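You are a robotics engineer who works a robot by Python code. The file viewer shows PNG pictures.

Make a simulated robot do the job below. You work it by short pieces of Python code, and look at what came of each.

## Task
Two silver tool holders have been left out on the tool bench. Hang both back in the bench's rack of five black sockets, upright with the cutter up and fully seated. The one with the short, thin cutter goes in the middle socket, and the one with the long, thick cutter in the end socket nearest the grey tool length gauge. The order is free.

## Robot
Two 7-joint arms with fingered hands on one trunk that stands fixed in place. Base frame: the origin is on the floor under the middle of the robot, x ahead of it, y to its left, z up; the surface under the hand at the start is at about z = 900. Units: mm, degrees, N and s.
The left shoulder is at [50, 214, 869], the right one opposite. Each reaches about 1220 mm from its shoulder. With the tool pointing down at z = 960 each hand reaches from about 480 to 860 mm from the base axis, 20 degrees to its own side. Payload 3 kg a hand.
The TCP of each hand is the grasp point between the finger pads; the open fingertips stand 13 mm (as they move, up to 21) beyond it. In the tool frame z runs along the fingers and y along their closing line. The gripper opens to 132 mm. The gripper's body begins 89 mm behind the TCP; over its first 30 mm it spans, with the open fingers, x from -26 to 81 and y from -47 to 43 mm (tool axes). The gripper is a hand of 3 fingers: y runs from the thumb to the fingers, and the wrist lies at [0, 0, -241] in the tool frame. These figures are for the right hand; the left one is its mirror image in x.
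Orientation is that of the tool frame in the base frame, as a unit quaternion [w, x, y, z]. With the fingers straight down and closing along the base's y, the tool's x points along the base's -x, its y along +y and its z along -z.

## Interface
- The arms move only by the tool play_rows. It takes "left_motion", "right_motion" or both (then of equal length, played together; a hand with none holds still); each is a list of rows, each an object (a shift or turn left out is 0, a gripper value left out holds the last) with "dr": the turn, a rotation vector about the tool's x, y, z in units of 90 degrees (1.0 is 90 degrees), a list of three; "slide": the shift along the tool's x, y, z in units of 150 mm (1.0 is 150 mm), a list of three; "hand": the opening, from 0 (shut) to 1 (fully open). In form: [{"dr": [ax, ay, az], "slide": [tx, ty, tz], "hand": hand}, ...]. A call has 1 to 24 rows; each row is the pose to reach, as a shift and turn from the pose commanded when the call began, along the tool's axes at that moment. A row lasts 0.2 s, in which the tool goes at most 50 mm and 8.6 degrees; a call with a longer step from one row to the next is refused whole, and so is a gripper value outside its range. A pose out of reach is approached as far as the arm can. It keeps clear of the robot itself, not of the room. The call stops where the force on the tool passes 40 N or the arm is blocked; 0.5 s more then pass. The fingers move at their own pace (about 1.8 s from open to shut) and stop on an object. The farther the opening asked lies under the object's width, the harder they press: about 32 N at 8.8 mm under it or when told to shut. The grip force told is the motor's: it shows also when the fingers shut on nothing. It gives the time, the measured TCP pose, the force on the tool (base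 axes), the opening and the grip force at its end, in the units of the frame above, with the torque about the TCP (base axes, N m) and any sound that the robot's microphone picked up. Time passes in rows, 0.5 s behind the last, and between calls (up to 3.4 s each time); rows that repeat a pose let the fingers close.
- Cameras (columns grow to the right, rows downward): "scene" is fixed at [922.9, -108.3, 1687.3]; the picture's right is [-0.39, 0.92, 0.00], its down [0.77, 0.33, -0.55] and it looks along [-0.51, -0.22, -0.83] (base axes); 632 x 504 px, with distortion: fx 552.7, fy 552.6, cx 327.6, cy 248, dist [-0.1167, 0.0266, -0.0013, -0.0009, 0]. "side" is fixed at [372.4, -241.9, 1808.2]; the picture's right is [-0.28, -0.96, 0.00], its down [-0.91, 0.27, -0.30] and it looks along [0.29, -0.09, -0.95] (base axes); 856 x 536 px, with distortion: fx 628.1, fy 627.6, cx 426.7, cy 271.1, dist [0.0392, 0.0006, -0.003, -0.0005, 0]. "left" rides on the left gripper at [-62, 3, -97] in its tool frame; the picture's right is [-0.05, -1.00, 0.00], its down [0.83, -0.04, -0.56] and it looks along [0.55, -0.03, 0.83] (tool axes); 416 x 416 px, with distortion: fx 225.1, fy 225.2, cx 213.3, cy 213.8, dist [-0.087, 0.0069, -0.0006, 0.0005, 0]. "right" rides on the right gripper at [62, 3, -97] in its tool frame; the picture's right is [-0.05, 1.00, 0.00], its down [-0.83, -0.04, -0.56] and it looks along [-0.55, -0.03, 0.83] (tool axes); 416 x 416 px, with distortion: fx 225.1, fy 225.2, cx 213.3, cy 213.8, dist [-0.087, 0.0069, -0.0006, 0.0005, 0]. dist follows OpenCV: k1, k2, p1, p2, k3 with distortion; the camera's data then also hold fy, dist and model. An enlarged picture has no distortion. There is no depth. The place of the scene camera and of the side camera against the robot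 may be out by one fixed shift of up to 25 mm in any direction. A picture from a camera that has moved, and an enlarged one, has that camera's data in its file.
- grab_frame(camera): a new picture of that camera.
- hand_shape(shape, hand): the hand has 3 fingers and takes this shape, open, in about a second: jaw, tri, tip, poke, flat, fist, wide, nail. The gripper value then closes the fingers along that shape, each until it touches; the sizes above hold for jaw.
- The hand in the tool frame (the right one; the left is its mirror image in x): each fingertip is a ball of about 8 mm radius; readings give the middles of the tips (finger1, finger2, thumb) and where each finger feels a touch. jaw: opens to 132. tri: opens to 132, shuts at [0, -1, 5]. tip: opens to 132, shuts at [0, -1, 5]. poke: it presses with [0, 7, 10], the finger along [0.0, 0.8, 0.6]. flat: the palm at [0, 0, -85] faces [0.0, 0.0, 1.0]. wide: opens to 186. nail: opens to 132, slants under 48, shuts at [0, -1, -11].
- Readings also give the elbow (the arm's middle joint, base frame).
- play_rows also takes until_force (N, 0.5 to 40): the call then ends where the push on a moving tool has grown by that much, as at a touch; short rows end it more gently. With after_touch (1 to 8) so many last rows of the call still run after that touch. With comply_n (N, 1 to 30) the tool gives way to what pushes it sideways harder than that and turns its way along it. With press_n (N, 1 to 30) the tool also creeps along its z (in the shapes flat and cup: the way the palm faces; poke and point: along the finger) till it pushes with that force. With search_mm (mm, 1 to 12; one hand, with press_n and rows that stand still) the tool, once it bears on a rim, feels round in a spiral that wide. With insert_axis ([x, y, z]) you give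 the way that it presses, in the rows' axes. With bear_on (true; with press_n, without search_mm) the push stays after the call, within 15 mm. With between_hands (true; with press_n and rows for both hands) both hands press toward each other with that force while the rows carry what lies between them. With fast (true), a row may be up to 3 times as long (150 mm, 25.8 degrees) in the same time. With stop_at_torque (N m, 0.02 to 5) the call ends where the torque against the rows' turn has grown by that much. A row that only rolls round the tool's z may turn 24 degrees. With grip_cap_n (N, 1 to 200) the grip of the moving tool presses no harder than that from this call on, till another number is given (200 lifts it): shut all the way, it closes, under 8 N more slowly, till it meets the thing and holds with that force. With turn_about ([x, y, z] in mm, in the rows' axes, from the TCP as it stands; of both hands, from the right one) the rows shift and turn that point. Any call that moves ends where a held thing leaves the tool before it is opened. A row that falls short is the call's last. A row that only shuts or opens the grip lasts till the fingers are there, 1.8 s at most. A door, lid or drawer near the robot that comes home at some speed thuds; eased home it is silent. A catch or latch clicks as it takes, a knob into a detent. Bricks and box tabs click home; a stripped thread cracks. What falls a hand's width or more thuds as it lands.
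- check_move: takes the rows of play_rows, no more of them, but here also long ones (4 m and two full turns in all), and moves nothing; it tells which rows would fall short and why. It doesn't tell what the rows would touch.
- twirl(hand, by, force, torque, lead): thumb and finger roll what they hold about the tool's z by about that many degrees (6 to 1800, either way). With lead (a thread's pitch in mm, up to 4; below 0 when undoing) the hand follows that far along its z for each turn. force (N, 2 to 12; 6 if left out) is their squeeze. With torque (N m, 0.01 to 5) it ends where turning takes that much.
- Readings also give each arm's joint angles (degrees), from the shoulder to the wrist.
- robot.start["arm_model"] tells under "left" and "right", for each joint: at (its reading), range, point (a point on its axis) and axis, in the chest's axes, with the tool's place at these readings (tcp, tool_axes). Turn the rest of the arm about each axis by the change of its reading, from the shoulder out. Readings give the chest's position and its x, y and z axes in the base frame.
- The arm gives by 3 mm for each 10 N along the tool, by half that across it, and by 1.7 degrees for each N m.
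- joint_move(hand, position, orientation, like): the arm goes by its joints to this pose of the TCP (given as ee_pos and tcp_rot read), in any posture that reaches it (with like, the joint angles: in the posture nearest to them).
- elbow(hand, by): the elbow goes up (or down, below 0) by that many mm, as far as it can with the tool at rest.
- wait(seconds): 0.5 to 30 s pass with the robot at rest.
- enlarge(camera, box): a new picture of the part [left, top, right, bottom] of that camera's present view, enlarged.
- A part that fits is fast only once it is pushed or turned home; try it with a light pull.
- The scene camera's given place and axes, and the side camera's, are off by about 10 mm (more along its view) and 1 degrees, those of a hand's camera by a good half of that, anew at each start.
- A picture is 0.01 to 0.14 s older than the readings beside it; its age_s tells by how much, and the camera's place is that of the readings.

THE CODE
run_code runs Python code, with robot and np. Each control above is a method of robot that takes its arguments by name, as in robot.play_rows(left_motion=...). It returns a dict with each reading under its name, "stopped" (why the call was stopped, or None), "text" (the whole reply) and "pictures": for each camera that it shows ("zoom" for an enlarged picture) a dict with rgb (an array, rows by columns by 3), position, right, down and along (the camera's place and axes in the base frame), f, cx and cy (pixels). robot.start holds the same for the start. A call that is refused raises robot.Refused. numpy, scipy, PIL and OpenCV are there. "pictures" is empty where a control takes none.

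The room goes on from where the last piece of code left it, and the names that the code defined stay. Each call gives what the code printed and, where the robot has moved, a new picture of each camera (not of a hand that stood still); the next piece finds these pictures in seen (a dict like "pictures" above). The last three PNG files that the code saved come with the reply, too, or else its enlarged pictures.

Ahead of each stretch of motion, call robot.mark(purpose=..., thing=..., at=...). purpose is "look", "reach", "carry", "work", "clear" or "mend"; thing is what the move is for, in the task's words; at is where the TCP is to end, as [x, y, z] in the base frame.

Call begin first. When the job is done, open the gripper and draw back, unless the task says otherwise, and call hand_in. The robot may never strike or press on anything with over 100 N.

Request:
begin()

```text
The code runs in /workdir/runs/start0.
time: 0.0
left_ee_pos: [433.5, -50.1, 1179.5]
left_tcp_rot: [0.0, 0.21, 0.978, 0.0]
left_ft_force: [-0.1, 0.5, -0.1]
left_torque: [0.0, 0.02, 0.01]
left_width: 131.9
left_grasp_force: 0.0
left_shape: jaw
left_fingertips: [[-12.4, 74.5, 4.6], [12.0, 73.5, 4.2], [0.1, -75.3, 3.7]]
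left_joint angles: [-20.7, 3.4, -8.0, 16.4, 16.1, 34.4, 93.2]
left_elbow: [209.9, 64.3, 1476.7]
right_ee_pos: [351.7, -400.8, 1182.0]
right_tcp_rot: [0.0, 0.21, 0.978, 0.0]
right_ft_force: [0.7, 0.0, -0.6]
right_torque: [0.01, 0.01, -0.01]
right_width: 131.8
right_grasp_force: 0.0
right_shape: jaw
right_fingertips: [[11.3, 74.1, 4.5], [-12.1, 73.6, 4.2], [0.7, -74.9, 4.3]]
right_joint angles: [27.8, -1.9, 2.5, 21.9, -5.1, 32.6, -93.8]
right_elbow: [132.8, -284.9, 1501.7]
chest position: [-0.1, -0.8, 952.9]
chest axes: [[1.0, 0.0, 0.0], [0.0, 1.0, 0.0], [0.0, 0.0, 1.0]]
at 0 s; pictures: scene, right, left, side
```

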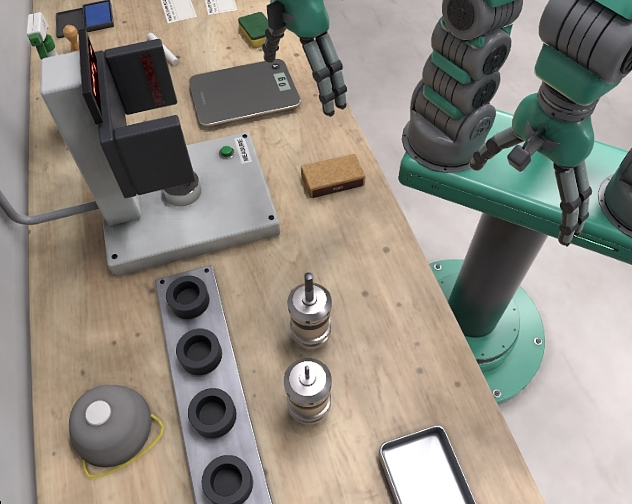

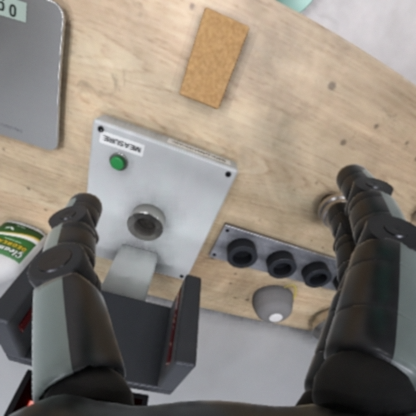

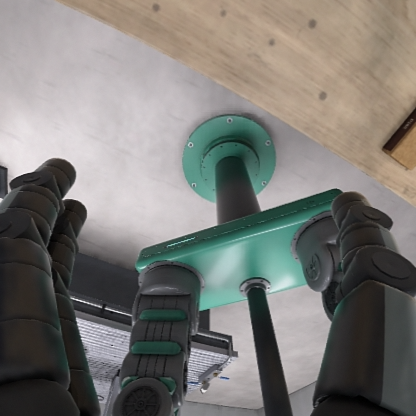

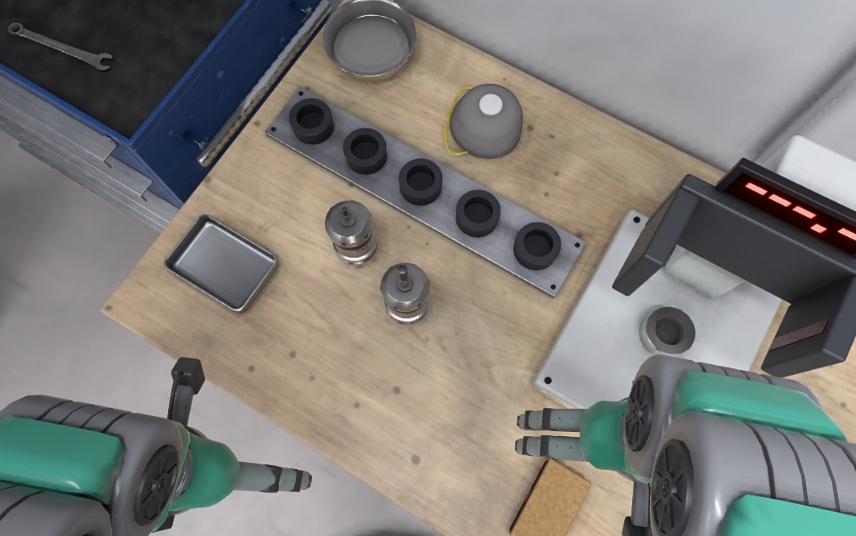

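```python
from PIL import Image
import cv2
print(robot.start.keys())
print(robot.start["arm_model"])
for k,v in robot.start['pictures'].items():
    print(k,{a:b for a,b in v.items() if a!='rgb'})
Z={}
def zoom(cam,box,name):
    r=robot.enlarge(camera=cam,box=box)
    p=r['pictures']['zoom']
    Z[name]=p
    Image.fromarray(p['rgb']).save(name+'.png')
    print(name,p['rgb'].shape,{a:b for a,b in p.items() if a!='rgb'})
    return p
zoom('scene',[240,260,400,430],'sc_h')
zoom('side',[310,185,455,335],'sd_h')
zoom('scene',[130,255,300,504],'sc_r')
```

```text
dict_keys(['stopped', 'text', 'time', 'left_ee_pos', 'left_tcp_rot', 'left_ft_force', 'left_torque', 'left_width', 'left_grasp_force', 'left_shape', 'left_fingertips', 'left_joint angles', 'left_elbow', 'right_ee_pos', 'right_tcp_rot', 'right_ft_force', 'right_torque', 'right_width', 'right_grasp_force', 'right_shape', 'right_fingertips', 'right_joint angles', 'right_elbow', 'chest position', 'chest axes', 'pictures', 'arm_model'])
{'left': {'at': [-20.7, 3.41, -7.98, 16.41, 16.14, 34.4, 93.24], 'range': [[-141.0, 141.0], [-24.0, 37.0], [-36.0, 36.0], [-17.0, 37.0], [-164.0, 164.0], [-39.0, 39.0], [-172.0, 172.0]], 'point': [[50.0, 213.7, -85.0], [62.6, 209.0, 150.9], [84.0, 189.7, 299.2], [210.6, 64.9, 525.4], [276.1, 31.0, 542.7], [433.4, -50.5, 467.8], [433.4, -50.5, 407.8]], 'axis': [[0.0, 0.0, 1.0], [1.0606, 2.8063, 0.0], [-1.8411, 0.6958, 0.3551], [1.5423, 3.5283, 1.0827], [-0.8644, 0.4479, -0.2283], [1.3801, 2.6637, 0.0003], [-0.0001, -0.0001, 1.0]], 'slides': [False, False, False, False, False, False, False], 'tcp': [433.4, -50.5, 226.4], 'tool_axes': [[-0.9125, 0.4092, -0.0001], [0.4092, 0.9125, 0.0001], [0.0001, 0.0001, -1.0]]}, 'right': {'at': [27.76, -1.85, 2.55, 21.92, -5.13, 32.62, -93.81], 'range':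 [[-141.0, 141.0], [-24.0, 37.0], [-36.0, 36.0], [-17.0, 37.0], [-164.0, 164.0], [-39.0, 39.0], [-172.0, 172.0]], 'point': [[50.0, -213.8, -85.0], [43.5, -210.3, 151.3], [28.9, -206.5, 302.1], [131.6, -283.7, 546.3], [197.8, -318.9, 556.7], [351.9, -400.7, 470.1], [351.9, -400.7, 410.1]], 'axis': [[0.0, 0.0, -1.0], [1.3972, 2.6548, 0.0], [1.7615, -0.9271, 0.1938], [1.8251, 3.5418, 0.3535], [0.875, -0.4645, 0.1366], [1.4067, 2.6497, -0.0003], [-0.0001, -0.0001, -1.0]], 'slides': [False, False, False, False, False, False, False], 'tcp': [351.9, -400.8, 228.7], 'tool_axes': [[-0.9125, 0.4091, 0.0], [0.4091, 0.9125, -0.0001], [-0.0001, -0.0001, -1.0]]}}
scene {'position': array([ 922.9, -108.3, 1687.3]), 'right': array([-0.3915,  0.9202,  0.    ]), 'down': array([ 0.7681,  0.3268, -0.5507]), 'along': array([-0.5067, -0.2156, -0.8347]), 'f': 552.7, 'cx': 327.6, 'cy': 248.0, 'fy': 552.6, 'dist': array([-0.1167,  0.0266, -0.0013, -0.0009,  0.    ]), 'model': 'radial', 'age_s': 0.027}
right {'position': array([ 295.5, -372.8, 1279.9]), 'right': array([4.549e-01, 8.906e-01, 5.000e-04]), 'down': array([ 0.7409, -0.3787,  0.5547]), 'along': array([ 0.4941, -0.2519, -0.832 ]), 'f': 225.1, 'cx': 213.3, 'cy': 213.8, 'fy': 225.2, 'dist': array([-0.087 ,  0.0069, -0.0006,  0.0005,  0.    ]), 'model': 'radial', 'age_s': 0.027}
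left {'position': array([ 489.9,  -73.4, 1277.8]), 'right': array([-3.621e-01, -9.322e-01,  6.000e-04]), 'down': array([-0.7754,  0.3016,  0.5548]), 'along': array([-0.5173,  0.2004, -0.832 ]), 'f': 225.1, 'cx': 213.3, 'cy': 213.8, 'fy': 225.2, 'dist': array([-0.087 ,  0.0069, -0.0006,  0.0005,  0.    ]), 'model': 'radial', 'age_s': 0.034}
side {'position': array([ 372.4, -241.9, 1808.2]), 'right': array([-0.2793, -0.9602,  0.    ]), 'down': array([-0.9147,  0.2661, -0.3042]), 'along': array([ 0.2921, -0.085 , -0.9526]), 'f': 628.1, 'cx': 426.7, 'cy': 271.1, 'fy': 627.6, 'dist': array([ 0.0392,  0.0006, -0.003 , -0.0005,  0.    ]), 'model': 'radial', 'age_s': 0.047}
sc_h (504, 632, 3) {'position': array([ 922.9, -108.3, 1687.3]), 'right': array([-0.3915,  0.9202,  0.    ]), 'down': array([ 0.7681,  0.3268, -0.5507]), 'along': array([-0.5067, -0.2156, -0.8347]), 'f': 1610.1, 'cx': 338.2, 'cy': -35.1, 'age_s': 0.027}
sd_h (537, 856, 3) {'position': array([ 372.4, -241.9, 1808.2]), 'right': array([-0.2793, -0.9602,  0.    ]), 'down': array([-0.9147,  0.2661, -0.3042]), 'along': array([ 0.2921, -0.085 , -0.9526]), 'f': 2247.7, 'cx': 585.8, 'cy': 307.6, 'age_s': 0.047}
sc_r (504, 632, 3) {'position': array([ 922.9, -108.3, 1687.3]), 'right': array([-0.3915,  0.9202,  0.    ]), 'down': array([ 0.7681,  0.3268, -0.5507]), 'along': array([-0.5067, -0.2156, -0.8347]), 'f': 1071.4, 'cx': 542.0, 'cy': -13.6, 'age_s': 0.027}
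at 0 s; pictures: sc_h.png, sd_h.png, sc_r.png
```

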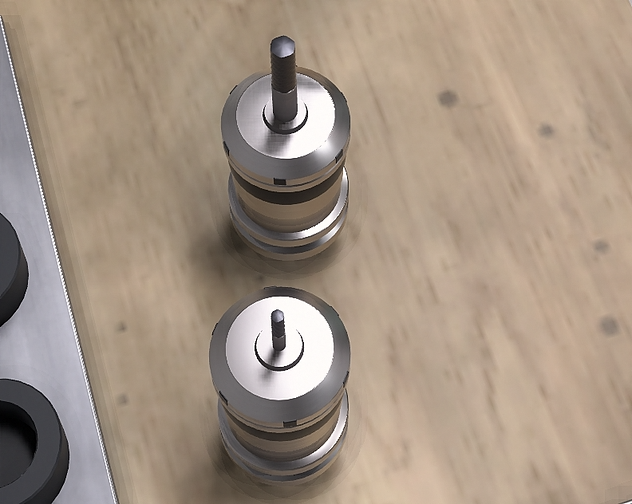

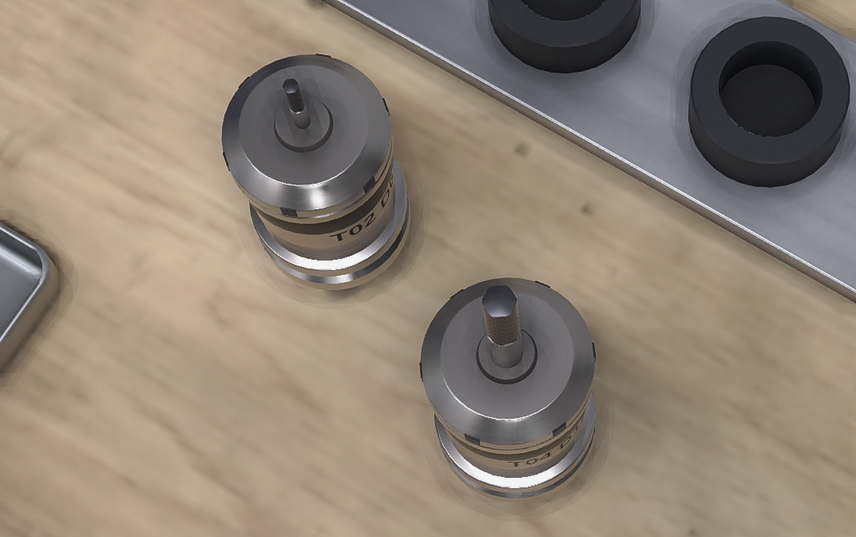

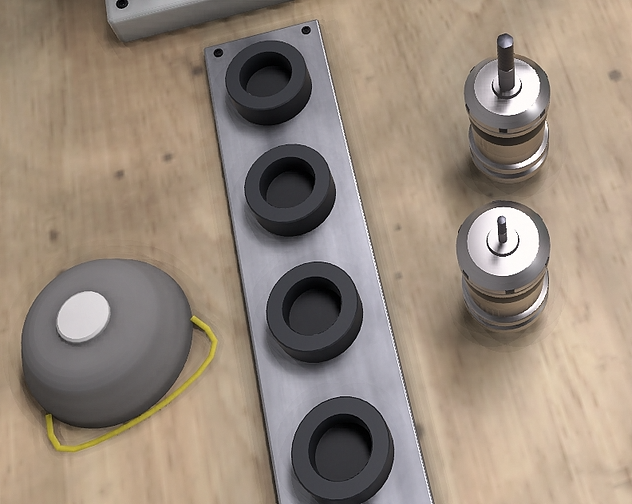

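```python
zoom('scene',[258,268,363,352],'sc_h1')
zoom('scene',[255,350,360,434],'sc_h2')
zoom('right',[290,170,380,260],'r_h')
```

```text
sc_h1 (504, 632, 3) {'position': array([ 922.9, -108.3, 1687.3]), 'right': array([-0.3915,  0.9202,  0.    ]), 'down': array([ 0.7681,  0.3268, -0.5507]), 'along': array([-0.5067, -0.2156, -0.8347]), 'f': 3292.3, 'cx': 418.4, 'cy': -119.5, 'age_s': 0.027}
sc_h2 (504, 632, 3) {'position': array([ 922.9, -108.3, 1687.3]), 'right': array([-0.3915,  0.9202,  0.    ]), 'down': array([ 0.7681,  0.3268, -0.5507]), 'along': array([-0.5067, -0.2156, -0.8347]), 'f': 3215.2, 'cx': 434.6, 'cy': -596.4, 'age_s': 0.027}
r_h (416, 416, 3) {'position': array([ 295.5, -372.8, 1279.9]), 'right': array([4.549e-01, 8.906e-01, 5.000e-04]), 'down': array([ 0.7409, -0.3787,  0.5547]), 'along': array([ 0.4941, -0.2519, -0.832 ]), 'f': 948.9, 'cx': -326.5, 'cy': 202.1, 'age_s': 0.027}
at 0 s; pictures: sc_h1.png, sc_h2.png, r_h.png
```

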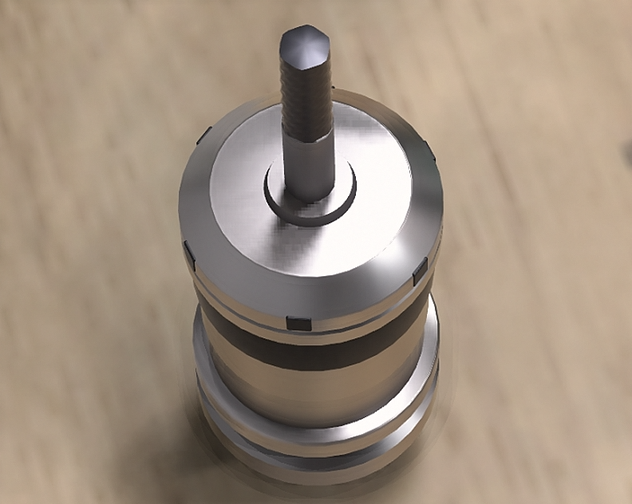

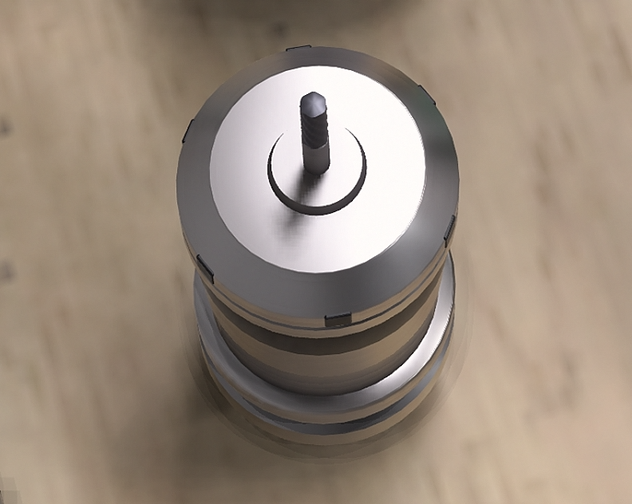

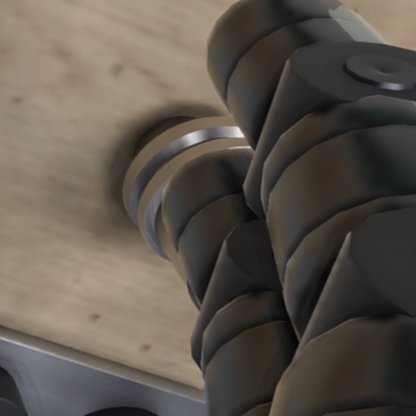

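```python
zoom('side',[445,180,590,300],'sd_r1')
zoom('side',[260,80,460,220],'sd_r2')
zoom('right',[200,205,340,345],'r_r')
```

```text
sd_r1 (537, 856, 3) {'position': array([ 372.4, -241.9, 1808.2]), 'right': array([-0.2793, -0.9602,  0.    ]), 'down': array([-0.9147,  0.2661, -0.3042]), 'along': array([ 0.2921, -0.085 , -0.9526]), 'f': 2807.8, 'cx': 22.7, 'cy': 406.7, 'age_s': 0.047}
sd_r2 (537, 856, 3) {'position': array([ 372.4, -241.9, 1808.2]), 'right': array([-0.2793, -0.9602,  0.    ]), 'down': array([-0.9147,  0.2661, -0.3042]), 'along': array([ 0.2921, -0.085 , -0.9526]), 'f': 2420.8, 'cx': 683.7, 'cy': 732.2, 'age_s': 0.047}
r_r (416, 416, 3) {'position': array([ 295.5, -372.8, 1279.9]), 'right': array([4.549e-01, 8.906e-01, 5.000e-04]), 'down': array([ 0.7409, -0.3787,  0.5547]), 'along': array([ 0.4941, -0.2519, -0.832 ]), 'f': 629.5, 'cx': 38.5, 'cy': 24.9, 'age_s': 0.027}
at 0 s; pictures: sd_r1.png, sd_r2.png, r_r.png
```

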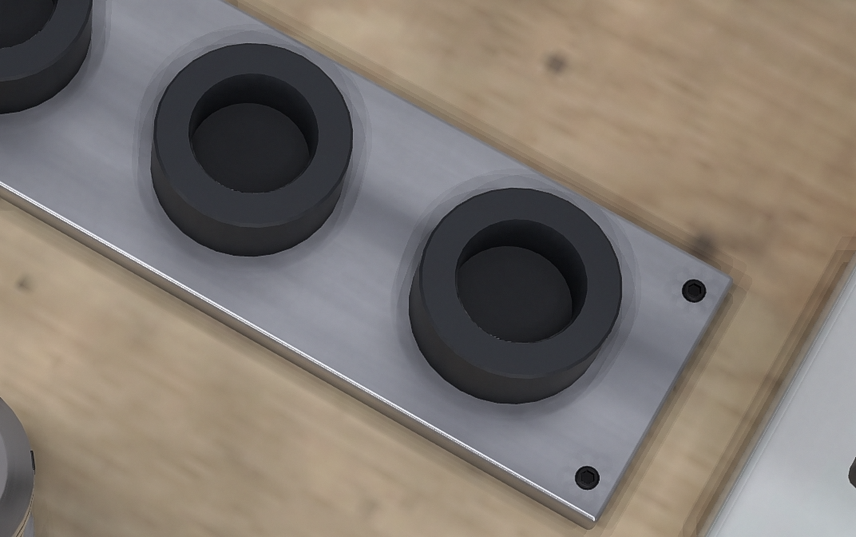

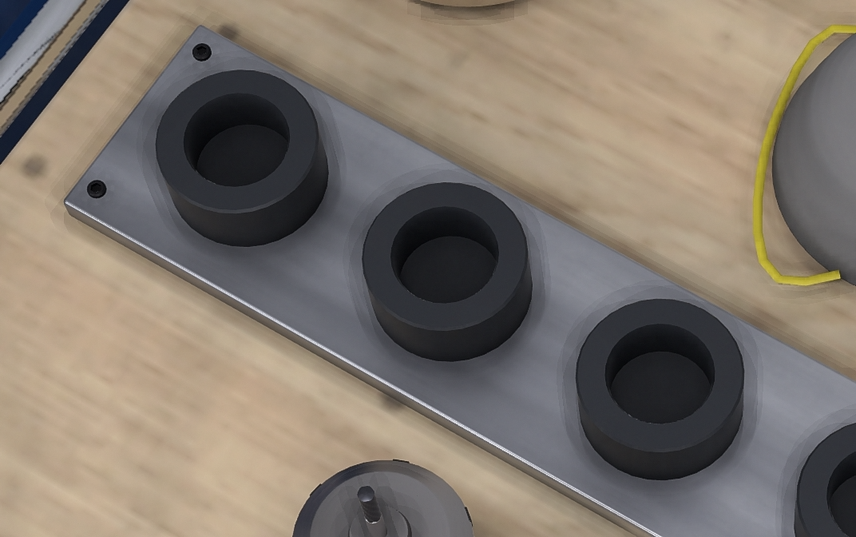

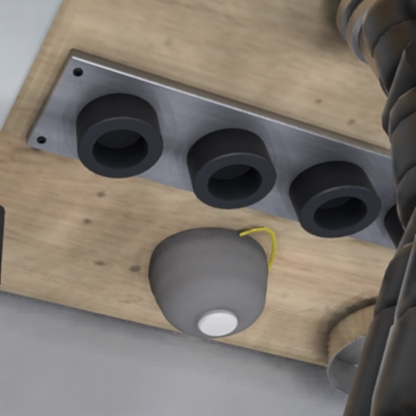

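```python
for k,v in robot.start['pictures'].items(): Z[k]=v
def ray(p,uv):
    if 'dist' in p and p['dist'] is not None:
        K=np.array([[p['f'],0,p['cx']],[0,p.get('fy',p['f']),p['cy']],[0,0,1]])
        x,y=cv2.undistortPoints(np.array([[uv]],float),K,np.array(p['dist']))[0,0]
    else:
        x=(uv[0]-p['cx'])/p['f']; y=(uv[1]-p['cy'])/p['f']
    d=x*np.array(p['right'])+y*np.array(p['down'])+np.array(p['along'])
    return np.array(p['position'],float),d/np.linalg.norm(d)
def proj(p,X):
    X=np.atleast_2d(X)-np.array(p['position'])
    c=np.stack([X@p['right'],X@p['down'],X@p['along']],1)
    if 'dist' in p and p['dist'] is not None:
        K=np.array([[p['f'],0,p['cx']],[0,p.get('fy',p['f']),p['cy']],[0,0,1]])
        return cv2.projectPoints(c,np.zeros(3),np.zeros(3),K,np.array(p['dist']))[0][:,0]
    return np.stack([c[:,0]/c[:,2]*p['f']+p['cx'],c[:,1]/c[:,2]*p['f']+p['cy']],1)
def tri(obs):
    A=np.zeros((3,3));b=np.zeros(3);rs=[]
    for n,uv in obs:
        o,d=ray(Z[n],uv);M=np.eye(3)-np.outer(d,d);A+=M;b+=M@o;rs.append((M,o))
    X=np.linalg.solve(A,b)
    return X,[round(float(np.linalg.norm(M@(X-o))),1) for M,o in rs]
def onz(p,uv,z):
    o,d=ray(p,uv);return o+d*(z-o[2])/d[2]
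F={'s1':[('sd_r1',(521,281)),('sc_r',(265,74)),('r_r',(119,146))],
's2':[('sd_r1',(254,133)),('sc_r',(286.5,182)),('r_r',(234,181))],
's3':[('sd_r2',(660,373)),('sc_r',(312,303)),('r_r',(340,212))],
's4':[('sd_r2',(445,255)),('sc_r',(340.5,446))],
'A':[('sd_r1',(587,477)),('sc_r',(306,30)),('r_r',(78,72))],
'B':[('sd_r1',(693,290)),('sc_r',(217.5,52.5)),('r_r',(41,140))],
'h1top':[('sd_h',(507,353)),('sc_h1',(310,182))],
'h2top':[('sd_h',(304,121)),('sc_h2',(317,163))],
'h1tip':[('sd_h',(500,298)),('sc_h1',(304,42))],
'h2tip':[('sd_h',(291,85)),('sc_h2',(313,101))],
}
np.set_printoptions(precision=1,suppress=True)
for k,o in F.items():
    print(k,tri(o), tri(o[:2]))
from scipy.spatial.transform import Rotation as Rot
def Rq(q): return Rot.from_quat([q[1],q[2],q[3],q[0]]).as_matrix()
for h in ['left','right']:
    R=Rq(robot.start[h+'_tcp_rot']);P=np.array(robot.start[h+'_ee_pos'])
    T=np.array(robot.start[h+'_fingertips'])@R.T+P
    print(h,T,'\n',proj(Z['scene'],T),proj(Z['side'],T),proj(Z[h],T))
zoom('side',[495,390,595,475],'sd_fr')
zoom('side',[230,440,330,520],'sd_fl')
zoom('scene',[250,20,370,125],'sc_fr')
```

```text
s1 (array([ 631.4, -479.6,  933.4]), [11.6, 5.7, 6.1]) (array([ 632.1, -481.1,  937.8]), [8.6, 8.6])
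s2 (array([ 705.6, -412.6,  936.5]), [9.5, 3.5, 6.2]) (array([ 706.3, -414.1,  941.8]), [6.3, 6.3])
s3 (array([ 778.4, -346. ,  939.6]), [8.0, 2.2, 6.7]) (array([ 778.8, -347. ,  948.3]), [4.1, 4.1])
s4 (array([ 852.1, -281.2,  950.4]), [1.9, 1.9]) (array([ 852.1, -281.2,  950.4]), [1.9, 1.9])
A (array([ 569.5, -484.2,  907. ]), [12.1, 6.8, 5.3]) (array([ 569.4, -487.2,  906.5]), [9.4, 9.4])
B (array([ 619.6, -540.6,  908.4]), [12.6, 7.0, 5.8]) (array([ 619.9, -542.1,  912.1]), [9.7, 9.7])
h1top (array([ 604.3, -275.5, 1019.7]), [4.3, 4.3]) (array([ 604.3, -275.5, 1019.7]), [4.3, 4.3])
h2top (array([ 710.9, -228.3, 1027.8]), [2.5, 2.5]) (array([ 710.9, -228.3, 1027.8]), [2.5, 2.5])
h1tip (array([ 604.7, -275.1, 1083.6]), [4.6, 4.6]) (array([ 604.7, -275.1, 1083.6]), [4.6, 4.6])
h2tip (array([ 710.5, -228. , 1062.9]), [2.2, 2.2]) (array([ 710.5, -228. , 1062.9]), [2.2, 2.2])
left [[ 475.4   12.7 1174.9]
 [ 452.7   21.8 1175.3]
 [ 402.5 -118.7 1175.8]] 
 [[573.5 229. ]
 [584.  216.9]
 [480.5 152.3]] [[143.3 442.7]
 [136.8 469.3]
 [293.6 478.1]] [[ 66.6 174.9]
 [ 80.4 214.9]
 [346.5 209.3]]
right [[ 371.8 -328.6 1177.5]
 [ 392.9 -338.7 1177.8]
 [ 320.3 -468.8 1177.7]] 
 [[337.1  91.7]
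 [324.2  99.1]
 [263.1  46.1]] [[513.  446. ]
 [515.9 421.5]
 [669.8 457.8]] [[356.8 180.8]
 [344.3 218.4]
 [ 80.1 210.3]]
sd_fr (537, 856, 3) {'position': array([ 372.4, -241.9, 1808.2]), 'right': array([-0.3, -1. ,  0. ]), 'down': array([-0.9,  0.3, -0.3]), 'along': array([ 0.3, -0.1, -1. ]), 'f': 3968.5, 'cx': -317.6, 'cy': -750.9, 'age_s': 0.047}
sd_fl (537, 856, 3) {'position': array([ 372.4, -241.9, 1808.2]), 'right': array([-0.3, -1. ,  0. ]), 'down': array([-0.9,  0.3, -0.3]), 'along': array([ 0.3, -0.1, -1. ]), 'f': 4223.0, 'cx': 1408.9, 'cy': -1132.5, 'age_s': 0.047}
sc_fr (504, 632, 3) {'position': array([ 922.9, -108.3, 1687.3]), 'right': array([-0.4,  0.9,  0. ]), 'down': array([ 0.8,  0.3, -0.6]), 'along': array([-0.5, -0.2, -0.8]), 'f': 2556.6, 'cx': 398.6, 'cy': 1076.3, 'age_s': 0.027}
at 0 s; pictures: sd_fr.png, sd_fl.png, sc_fr.png
```

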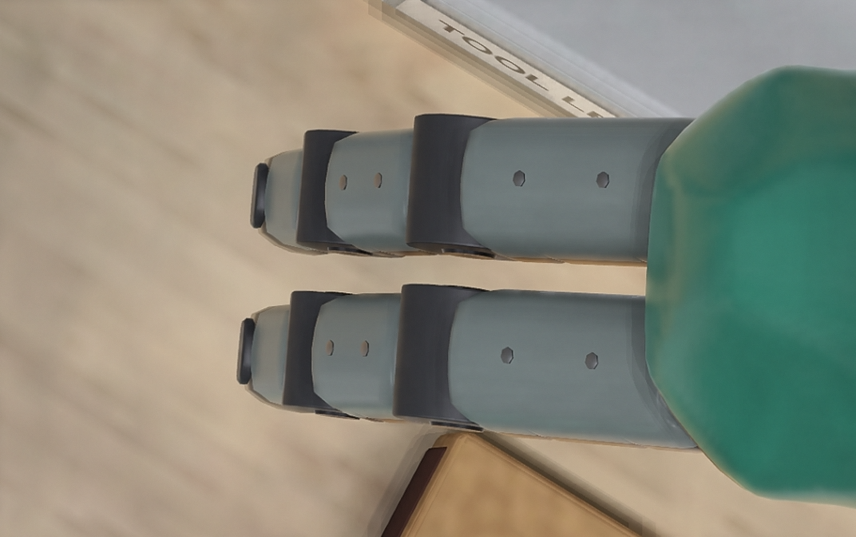

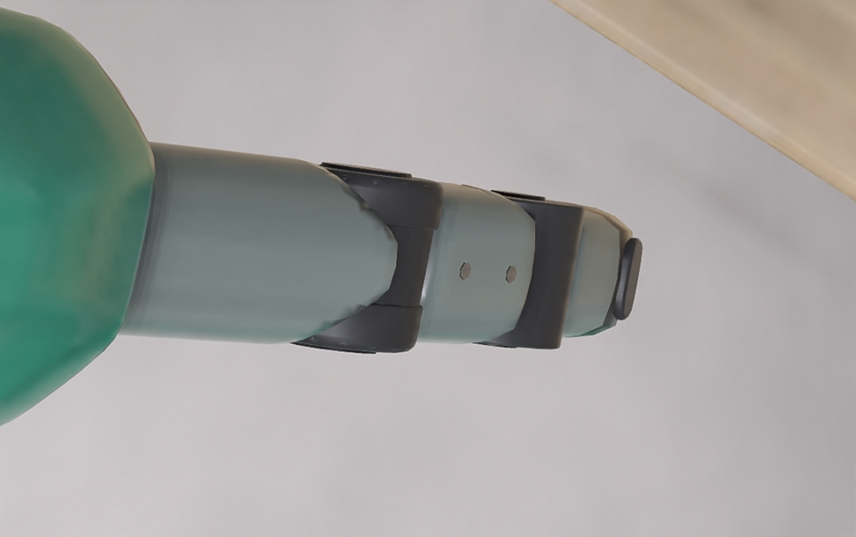

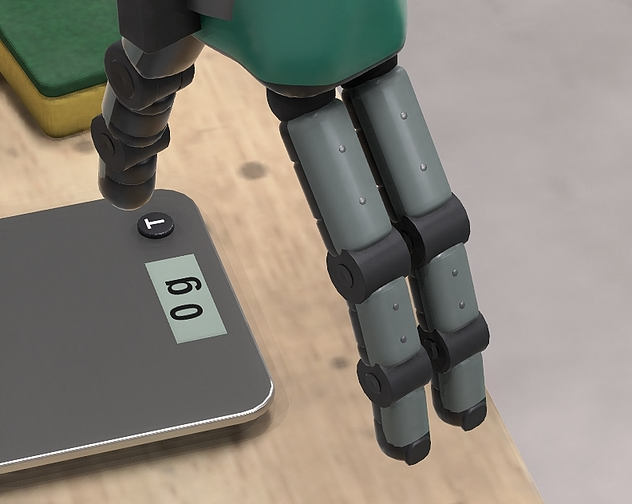

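```python
zoom('scene',[455,125,605,260],'sc_fl')
zoom('scene',[90,110,380,290],'sc_g')
zoom('side',[510,150,856,420],'sd_g')
```

```text
sc_fl (504, 632, 3) {'position': array([ 922.9, -108.3, 1687.3]), 'right': array([-0.4,  0.9,  0. ]), 'down': array([ 0.8,  0.3, -0.6]), 'along': array([-0.5, -0.2, -0.8]), 'f': 1993.3, 'cx': -434.2, 'cy': 459.0, 'age_s': 0.027}
sc_g (504, 632, 3) {'position': array([ 922.9, -108.3, 1687.3]), 'right': array([-0.4,  0.9,  0. ]), 'down': array([ 0.8,  0.3, -0.6]), 'along': array([-0.5, -0.2, -0.8]), 'f': 1176.2, 'cx': 519.4, 'cy': 357.0, 'age_s': 0.027}
sd_g (537, 856, 3) {'position': array([ 372.4, -241.9, 1808.2]), 'right': array([-0.3, -1. ,  0. ]), 'down': array([-0.9,  0.3, -0.3]), 'along': array([ 0.3, -0.1, -1. ]), 'f': 1249.8, 'cx': 2.9, 'cy': 240.0, 'age_s': 0.047}
at 0 s; pictures: sc_fl.png, sc_g.png, sd_g.png
```

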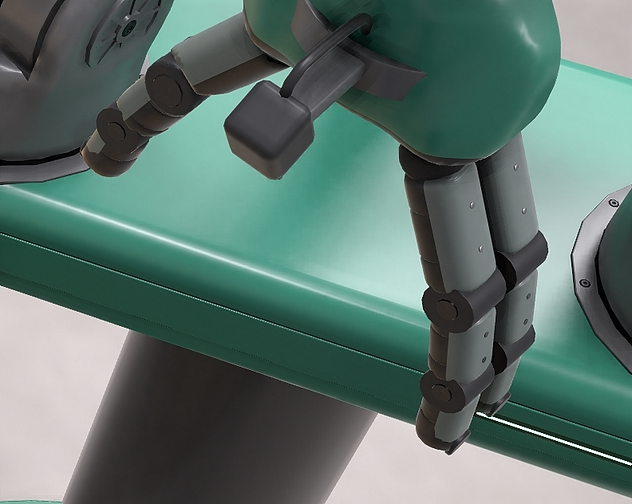

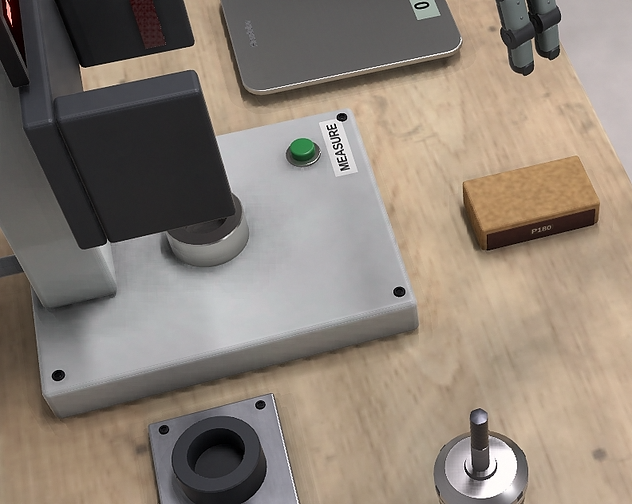

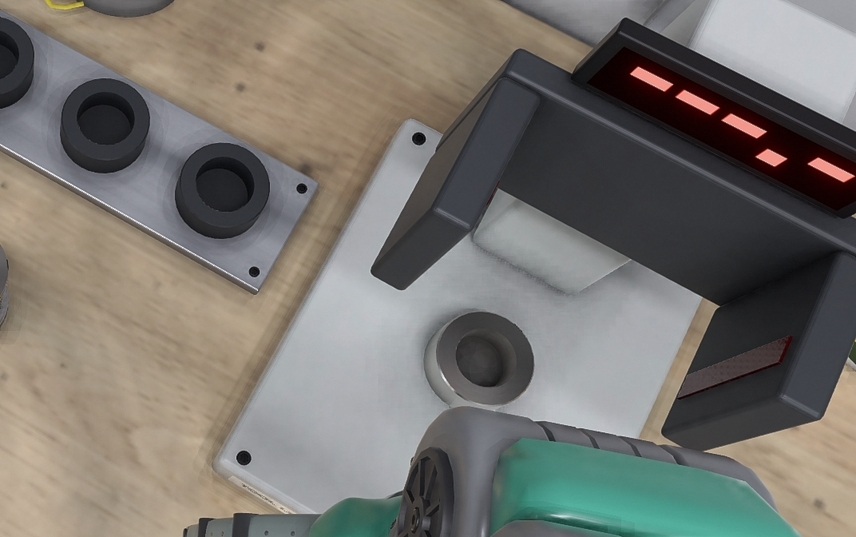

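```python
zoom('scene',[330,200,520,440],'sc_k')
zoom('side',[200,300,620,536],'sd_k')
a=robot.enlarge(camera='right',box=[80,0,416,290])['pictures']['zoom'];Z['r_k']=a
b=robot.enlarge(camera='left',box=[130,0,416,286])['pictures']['zoom'];Z['l_k']=b
Image.fromarray(np.hstack([cv2.resize(a['rgb'],None,fx=2,fy=2,interpolation=cv2.INTER_CUBIC),cv2.resize(b['rgb'],None,fx=2,fy=2,interpolation=cv2.INTER_CUBIC)])).save('hk.png')
```

```text
sc_k (504, 632, 3) {'position': array([ 922.9, -108.3, 1687.3]), 'right': array([-0.4,  0.9,  0. ]), 'down': array([ 0.8,  0.3, -0.6]), 'along': array([-0.5, -0.2, -0.8]), 'f': 1129.6, 'cx': 110.7, 'cy': 99.3, 'age_s': 0.027}
sd_k (537, 856, 3) {'position': array([ 372.4, -241.9, 1808.2]), 'right': array([-0.3, -1. ,  0. ]), 'down': array([-0.9,  0.3, -0.3]), 'along': array([ 0.3, -0.1, -1. ]), 'f': 1285.8, 'cx': 461.4, 'cy': -13.5, 'age_s': 0.047}
at 0 s; pictures: sc_k.png, sd_k.png, hk.png
```

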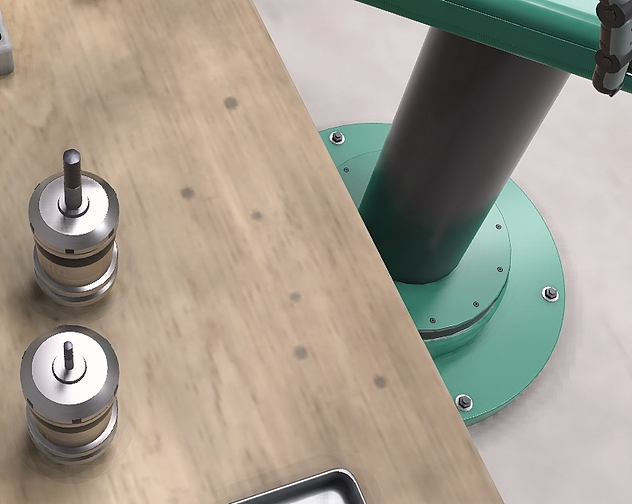

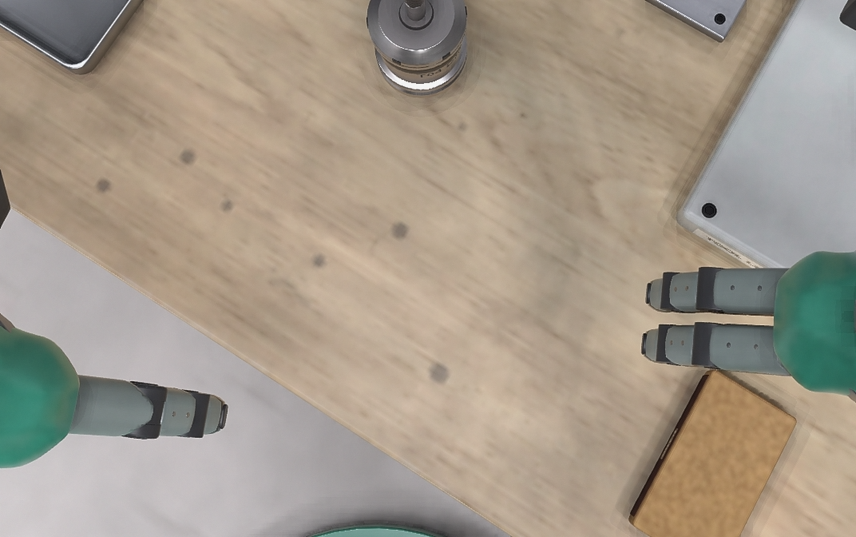

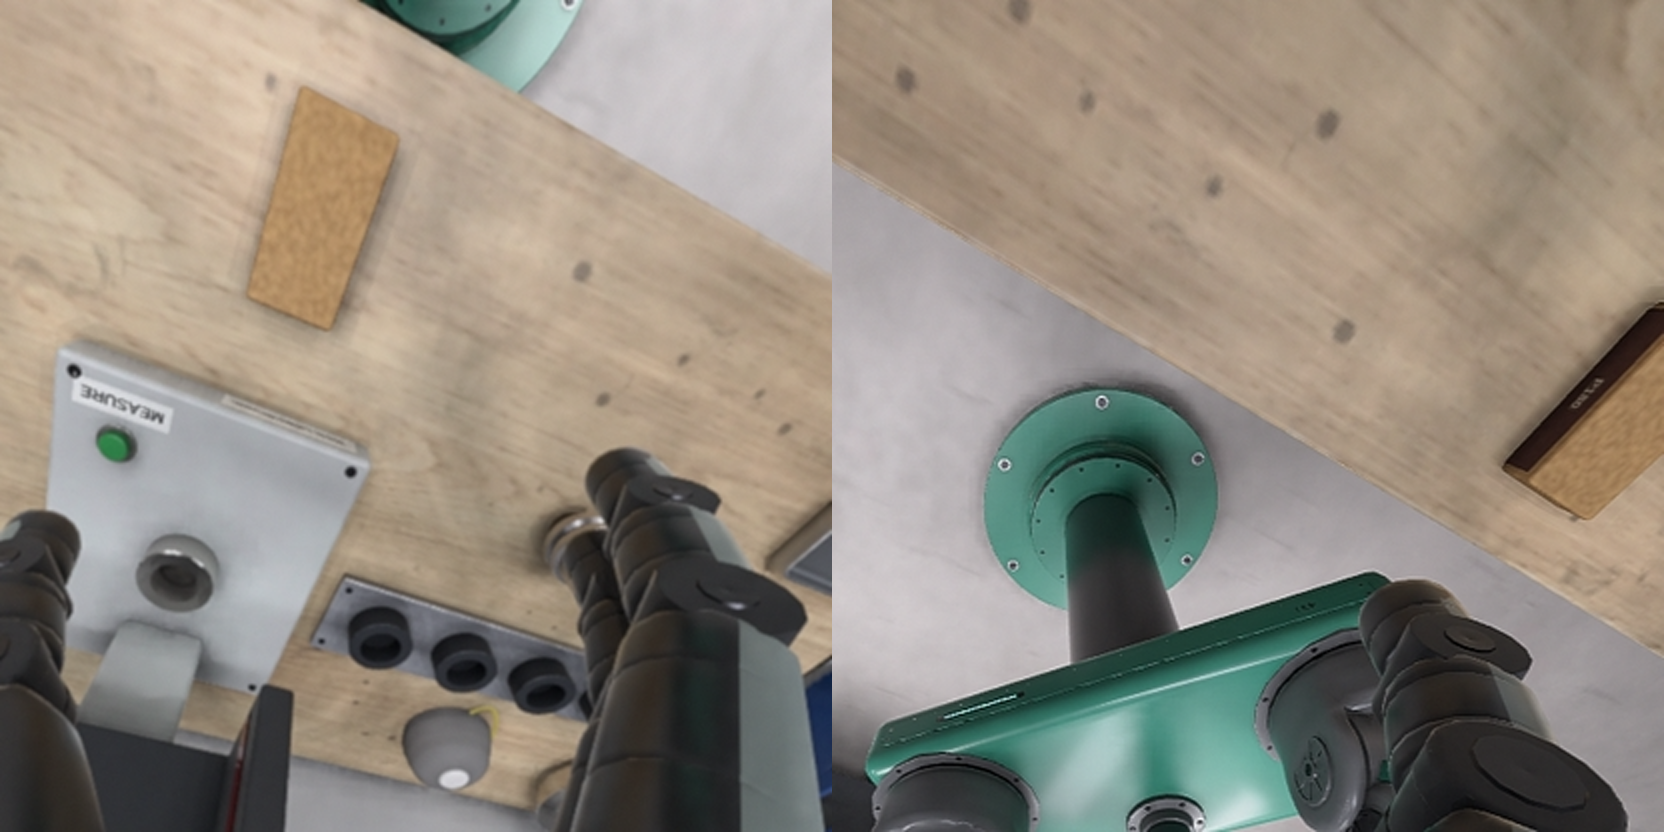

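```python
from scipy.optimize import least_squares
def camof(n):
    if n.startswith('sc'): return 'scene'
    if n.startswith('sd') or n=='side': return 'side'
    if n.startswith('r'): return 'right'
    return 'left'
hk=lambda x,y:((x+.5)/2-.5,(y+.5)/2-.5)
lk=lambda x,y:hk(x-832,y)
F.update({
'k1':[('sc_k',(231,103)),('sd_k',(439,372)),('r_k',hk(582,271)),('l_k',lk(1344,331))],
'k2':[('sc_k',(187,193)),('sd_k',(400,230.5)),('r_k',hk(603,399)),('l_k',lk(1327,123))],
'k3':[('sc_k',(257,215.5)),('sd_k',(319,261)),('r_k',hk(684,359)),('l_k',lk(1214,186))],
'k4':[('sc_k',(295,297)),('sd_k',(227,205.5)),('r_k',hk(760,394)),('l_k',lk(1087,101))],
'k5':[('sc_k',(301,353)),('sd_k',(187.5,157)),('r_k',hk(785,429)),('l_k',lk(1019,9))],
'k6':[('sc_k',(380,382)),('sd_k',(103,185.5)),('l_k',lk(906,79))],
'g1':[('sc_g',(399,292)),('sd_g',(243.5,457.5)),('r_k',hk(350,471))],
'g2':[('sc_g',(58,375)),('sd_g',(418.5,138.5)),('r_k',hk(252,688))],
'g3':[('sc_g',(342,117)),('r_k',hk(74,371))],
'b1':[('sc_k',(337,137)),('l_k',lk(1102,401.5))],
'b2':[('sc_k',(550,292.5)),('l_k',lk(1013,565.5))],
})
del F['b1'],F['b2']
def tipsW(r,h): return np.array(r[h+'_fingertips'])@Rq(r[h+'_tcp_rot']).T+np.array(r[h+'_ee_pos'])
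TR=tipsW(robot.start,'right');TL=tipsW(robot.start,'left')
CP=[(TR[0],'sc_fr',(458,404),8),(TR[1],'sc_fr',(402,436),8),(TR[2],'sc_fr',(127,184),8),
(TR[0],'sd_fr',(298,353),12),(TR[1],'sd_fr',(311,200),12),(TL[2],'sd_fl',(575,278),12),
(TL[0],'sc_fl',(441,430),6),(TL[2],'sc_fl',(108,153),6)]
cams=['scene','side','right','left']
def corr(p,c):
    # c: shift (camera axes), rotvec (camera axes, deg)
    B=np.stack([p['right'],p['down'],p['along']],1)
    B2=B@Rot.from_rotvec(np.radians(c[3:6])).as_matrix()
    q=dict(p);q['position']=np.array(p['position'])+B@c[:3]
    q['right'],q['down'],q['along']=B2.T
    return q
PLANE=['k1','k2','k3','k4','k5','k6']
SOCK=['s1','s2','s3','s4']
def BA(extra=None):
    keys=list(F)
    x0=np.concatenate([np.zeros(24),np.zeros(3),[900],np.concatenate([tri(F[k])[0] for k in keys])])
    def res(x):
        C={c:x[6*i:6*i+6] for i,c in enumerate(cams)}
        sh=x[24:27];zt=x[27];P=dict(zip(keys,x[28:].reshape(-1,3)))
        r=[]
        ZC={}
        def zc(n):
            if n not in ZC: ZC[n]=corr(Z[n],C[camof(n)])
            return ZC[n]
        for k in keys:
            for n,uv in F[k]:
                s=max(0.7,Z[n]['f']/1800)
                r+=list((proj(zc(n),P[k])[0]-uv)/s)
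        for X,n,uv,s in CP: r+=list((proj(zc(n),X)[0]-uv)/s)
        for c in ['scene','side']:
            B=np.stack([Z[c]['right'],Z[c]['down'],Z[c]['along']],1)
            r+=list((C[c][:3]-B.T@sh)/np.array([6,6,10]))+list(C[c][3:]/0.7)
        for c in ['right','left']: r+=list(C[c][:3]/np.array([3.5,3.5,5]))+list(C[c][3:]/0.45)
        r+=list(sh/12)
        r+=[(P[k][2]-zt)/0.3 for k in PLANE]+[(zt-900)/5]
        r+=[(P[k][2]-P['s1'][2])/0.3 for k in SOCK[1:]]+[(P['A'][2]-P['B'][2])/.3]
        if extra: r+=extra(P,zc,C)
        return np.array(r)
    s=least_squares(res,x0,loss='soft_l1',f_scale=2)
    x=s.x
    return {c:x[6*i:6*i+6] for i,c in enumerate(cams)},dict(zip(keys,x[28:].reshape(-1,3))),x[24:28],s
C,P,sh,s=BA()
np.set_printoptions(precision=2,suppress=True)
print(C,sh,s.cost)
for k in P: print(k,P[k],[ (proj(corr(Z[n],C[camof(n)]),P[k])[0]-uv).round(1).tolist() for n,uv in F[k]])
for X,n,uv,_ in CP: print(n,proj(corr(Z[n],C[camof(n)]),X)[0]-uv)
zoom('right',[315,150,395,230],'r_f1');zoom('right',[40,175,120,255],'r_f2')
def draw(n,curves,scale=1,cor=True):
    p=corr(Z[n],C[camof(n)]) if cor else Z[n]
    im=cv2.resize(np.ascontiguousarray(Z[n]['rgb']),None,fx=scale,fy=scale,interpolation=cv2.INTER_CUBIC)
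    for c in curves:
        uv=(proj(p,c)+.5)*scale-.5
        cv2.polylines(im,[np.round(uv*16).astype(np.int32)],False,(255,0,0),1,cv2.LINE_AA,4)
    return im
th=np.linspace(0,2*np.pi,73)
def ball(X,r,n):
    d=X-Z[n]['position'];d/=np.linalg.norm(d);a=np.cross(d,[0.3,0.5,1]);a/=np.linalg.norm(a);b=np.cross(d,a)
    return X+r*(np.outer(np.cos(th),a)+np.outer(np.sin(th),b))
def circ(c,r,z=None):
    return np.stack([c[0]+r*np.cos(th),c[1]+r*np.sin(th),0*th+(c[2] if z is None else z)],1)
Image.fromarray(np.hstack([draw(n,[ball(t,8,n) for t in TR],2) for n in ['r_f1','r_f2']])).save('f.png')
Image.fromarray(draw('sc_fr',[ball(t,8,'sc_fr') for t in TR])).save('f2.png')
Image.fromarray(draw('sd_fr',[ball(t,8,'sd_fr') for t in TR])).save('f3.png')
```

```text
{'scene': array([  0.39,   6.48, -26.32,   1.06,  -0.08,  -1.19]), 'side': array([-8.91, -4.48, 11.12, -0.57,  0.12,  0.65]), 'right': array([-0.15,  1.33, -5.64, -0.39, -0.57, -0.26]), 'left': array([ 2.58,  1.72,  3.16, -0.17,  0.28,  0.1 ])} [  8.31   5.4    1.98 899.97] 18.491391406919448
s1 [ 630.06 -478.99  938.04] [[0.5, 1.0], [0.3, -0.3], [0.3, 1.8]]
s2 [ 705.   -412.14  938.03] [[0.0, 0.1], [0.3, 0.1], [-0.2, 0.3]]
s3 [ 778.88 -345.2   938.28] [[0.6, 1.3], [0.1, 1.2], [-0.4, -0.2]]
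s4 [ 853.61 -278.35  938.02] [[-0.1, -0.2], [0.0, -0.1]]
A [ 567.6  -483.56  912.16] [[-0.8, -0.5], [-0.3, -0.1], [-0.2, -0.4]]
B [ 618.37 -540.43  912.12] [[0.3, -0.7], [0.2, -0.3], [0.2, -0.1]]
h1top [ 602.11 -271.73 1027.59] [[0.1, -0.0], [0.1, 0.0]]
h2top [ 709.03 -224.69 1027.84] [[-0.8, 0.5], [-1.2, -0.2]]
h1tip [ 602.76 -271.77 1091.15] [[-0.1, 0.1], [-0.2, -0.0]]
h2tip [ 708.91 -224.62 1062.74] [[0.0, -0.0], [0.1, 0.0]]
k1 [ 393.4  -222.    900.01] [[-0.2, 0.3], [0.1, 0.4], [0.2, -0.0], [-0.0, -0.3]]
k2 [ 491.5  -223.07  899.94] [[0.3, -0.0], [0.1, -0.3], [0.1, -0.1], [0.2, 0.1]]
k3 [ 487.67 -163.99  900.  ] [[-0.2, -0.0], [-0.1, -0.2], [-0.2, -0.1], [-0.2, 0.2]]
k4 [ 542.87 -112.63  899.99] [[0.0, 0.0], [0.0, -0.2], [-0.1, -0.3], [-0.0, 0.0]]
k5 [583.9  -93.92 899.89] [[-0.0, -0.5], [-0.3, -0.0], [0.1, -0.5], [0.0, -0.5]]
k6 [581.69 -33.1  899.98] [[0.1, 0.1], [0.1, -0.4], [0.1, 0.4]]
g1 [ 439.64 -423.48  939.8 ] [[0.1, 0.1], [0.3, -0.0], [0.3, -0.0]]
g2 [ 621.95 -627.25  939.76] [[-0.1, -0.1], [-0.1, 0.0], [0.1, -0.2]]
g3 [ 283.32 -563.08  941.93] [[-0.1, -0.1], [0.2, -0.1]]
sc_fr [-0.01 -1.4 ]
sc_fr [-2.17 -0.77]
sc_fr [1.43 1.32]
sd_fr [0.55 1.45]
sd_fr [ 3.8  -3.06]
sd_fl [0.05 0.15]
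sc_fl [ 0.22 -2.52]
sc_fl [2.98 0.61]
r_f1 (416, 416, 3) {'position': array([ 295.5, -372.8, 1279.9]), 'right': array([0.45, 0.89, 0.  ]), 'down': array([ 0.74, -0.38,  0.55]), 'along': array([ 0.49, -0.25, -0.83]), 'f': 1028.4, 'cx': -473.3, 'cy': 324.3, 'age_s': 0.027}
r_f2 (416, 416, 3) {'position': array([ 295.5, -372.8, 1279.9]), 'right': array([0.45, 0.89, 0.  ]), 'down': array([ 0.74, -0.38,  0.55]), 'along': array([ 0.49, -0.25, -0.83]), 'f': 1045.9, 'cx': 856.5, 'cy': 201.5, 'age_s': 0.027}
at 0 s; pictures: f.png, f2.png, f3.png
```

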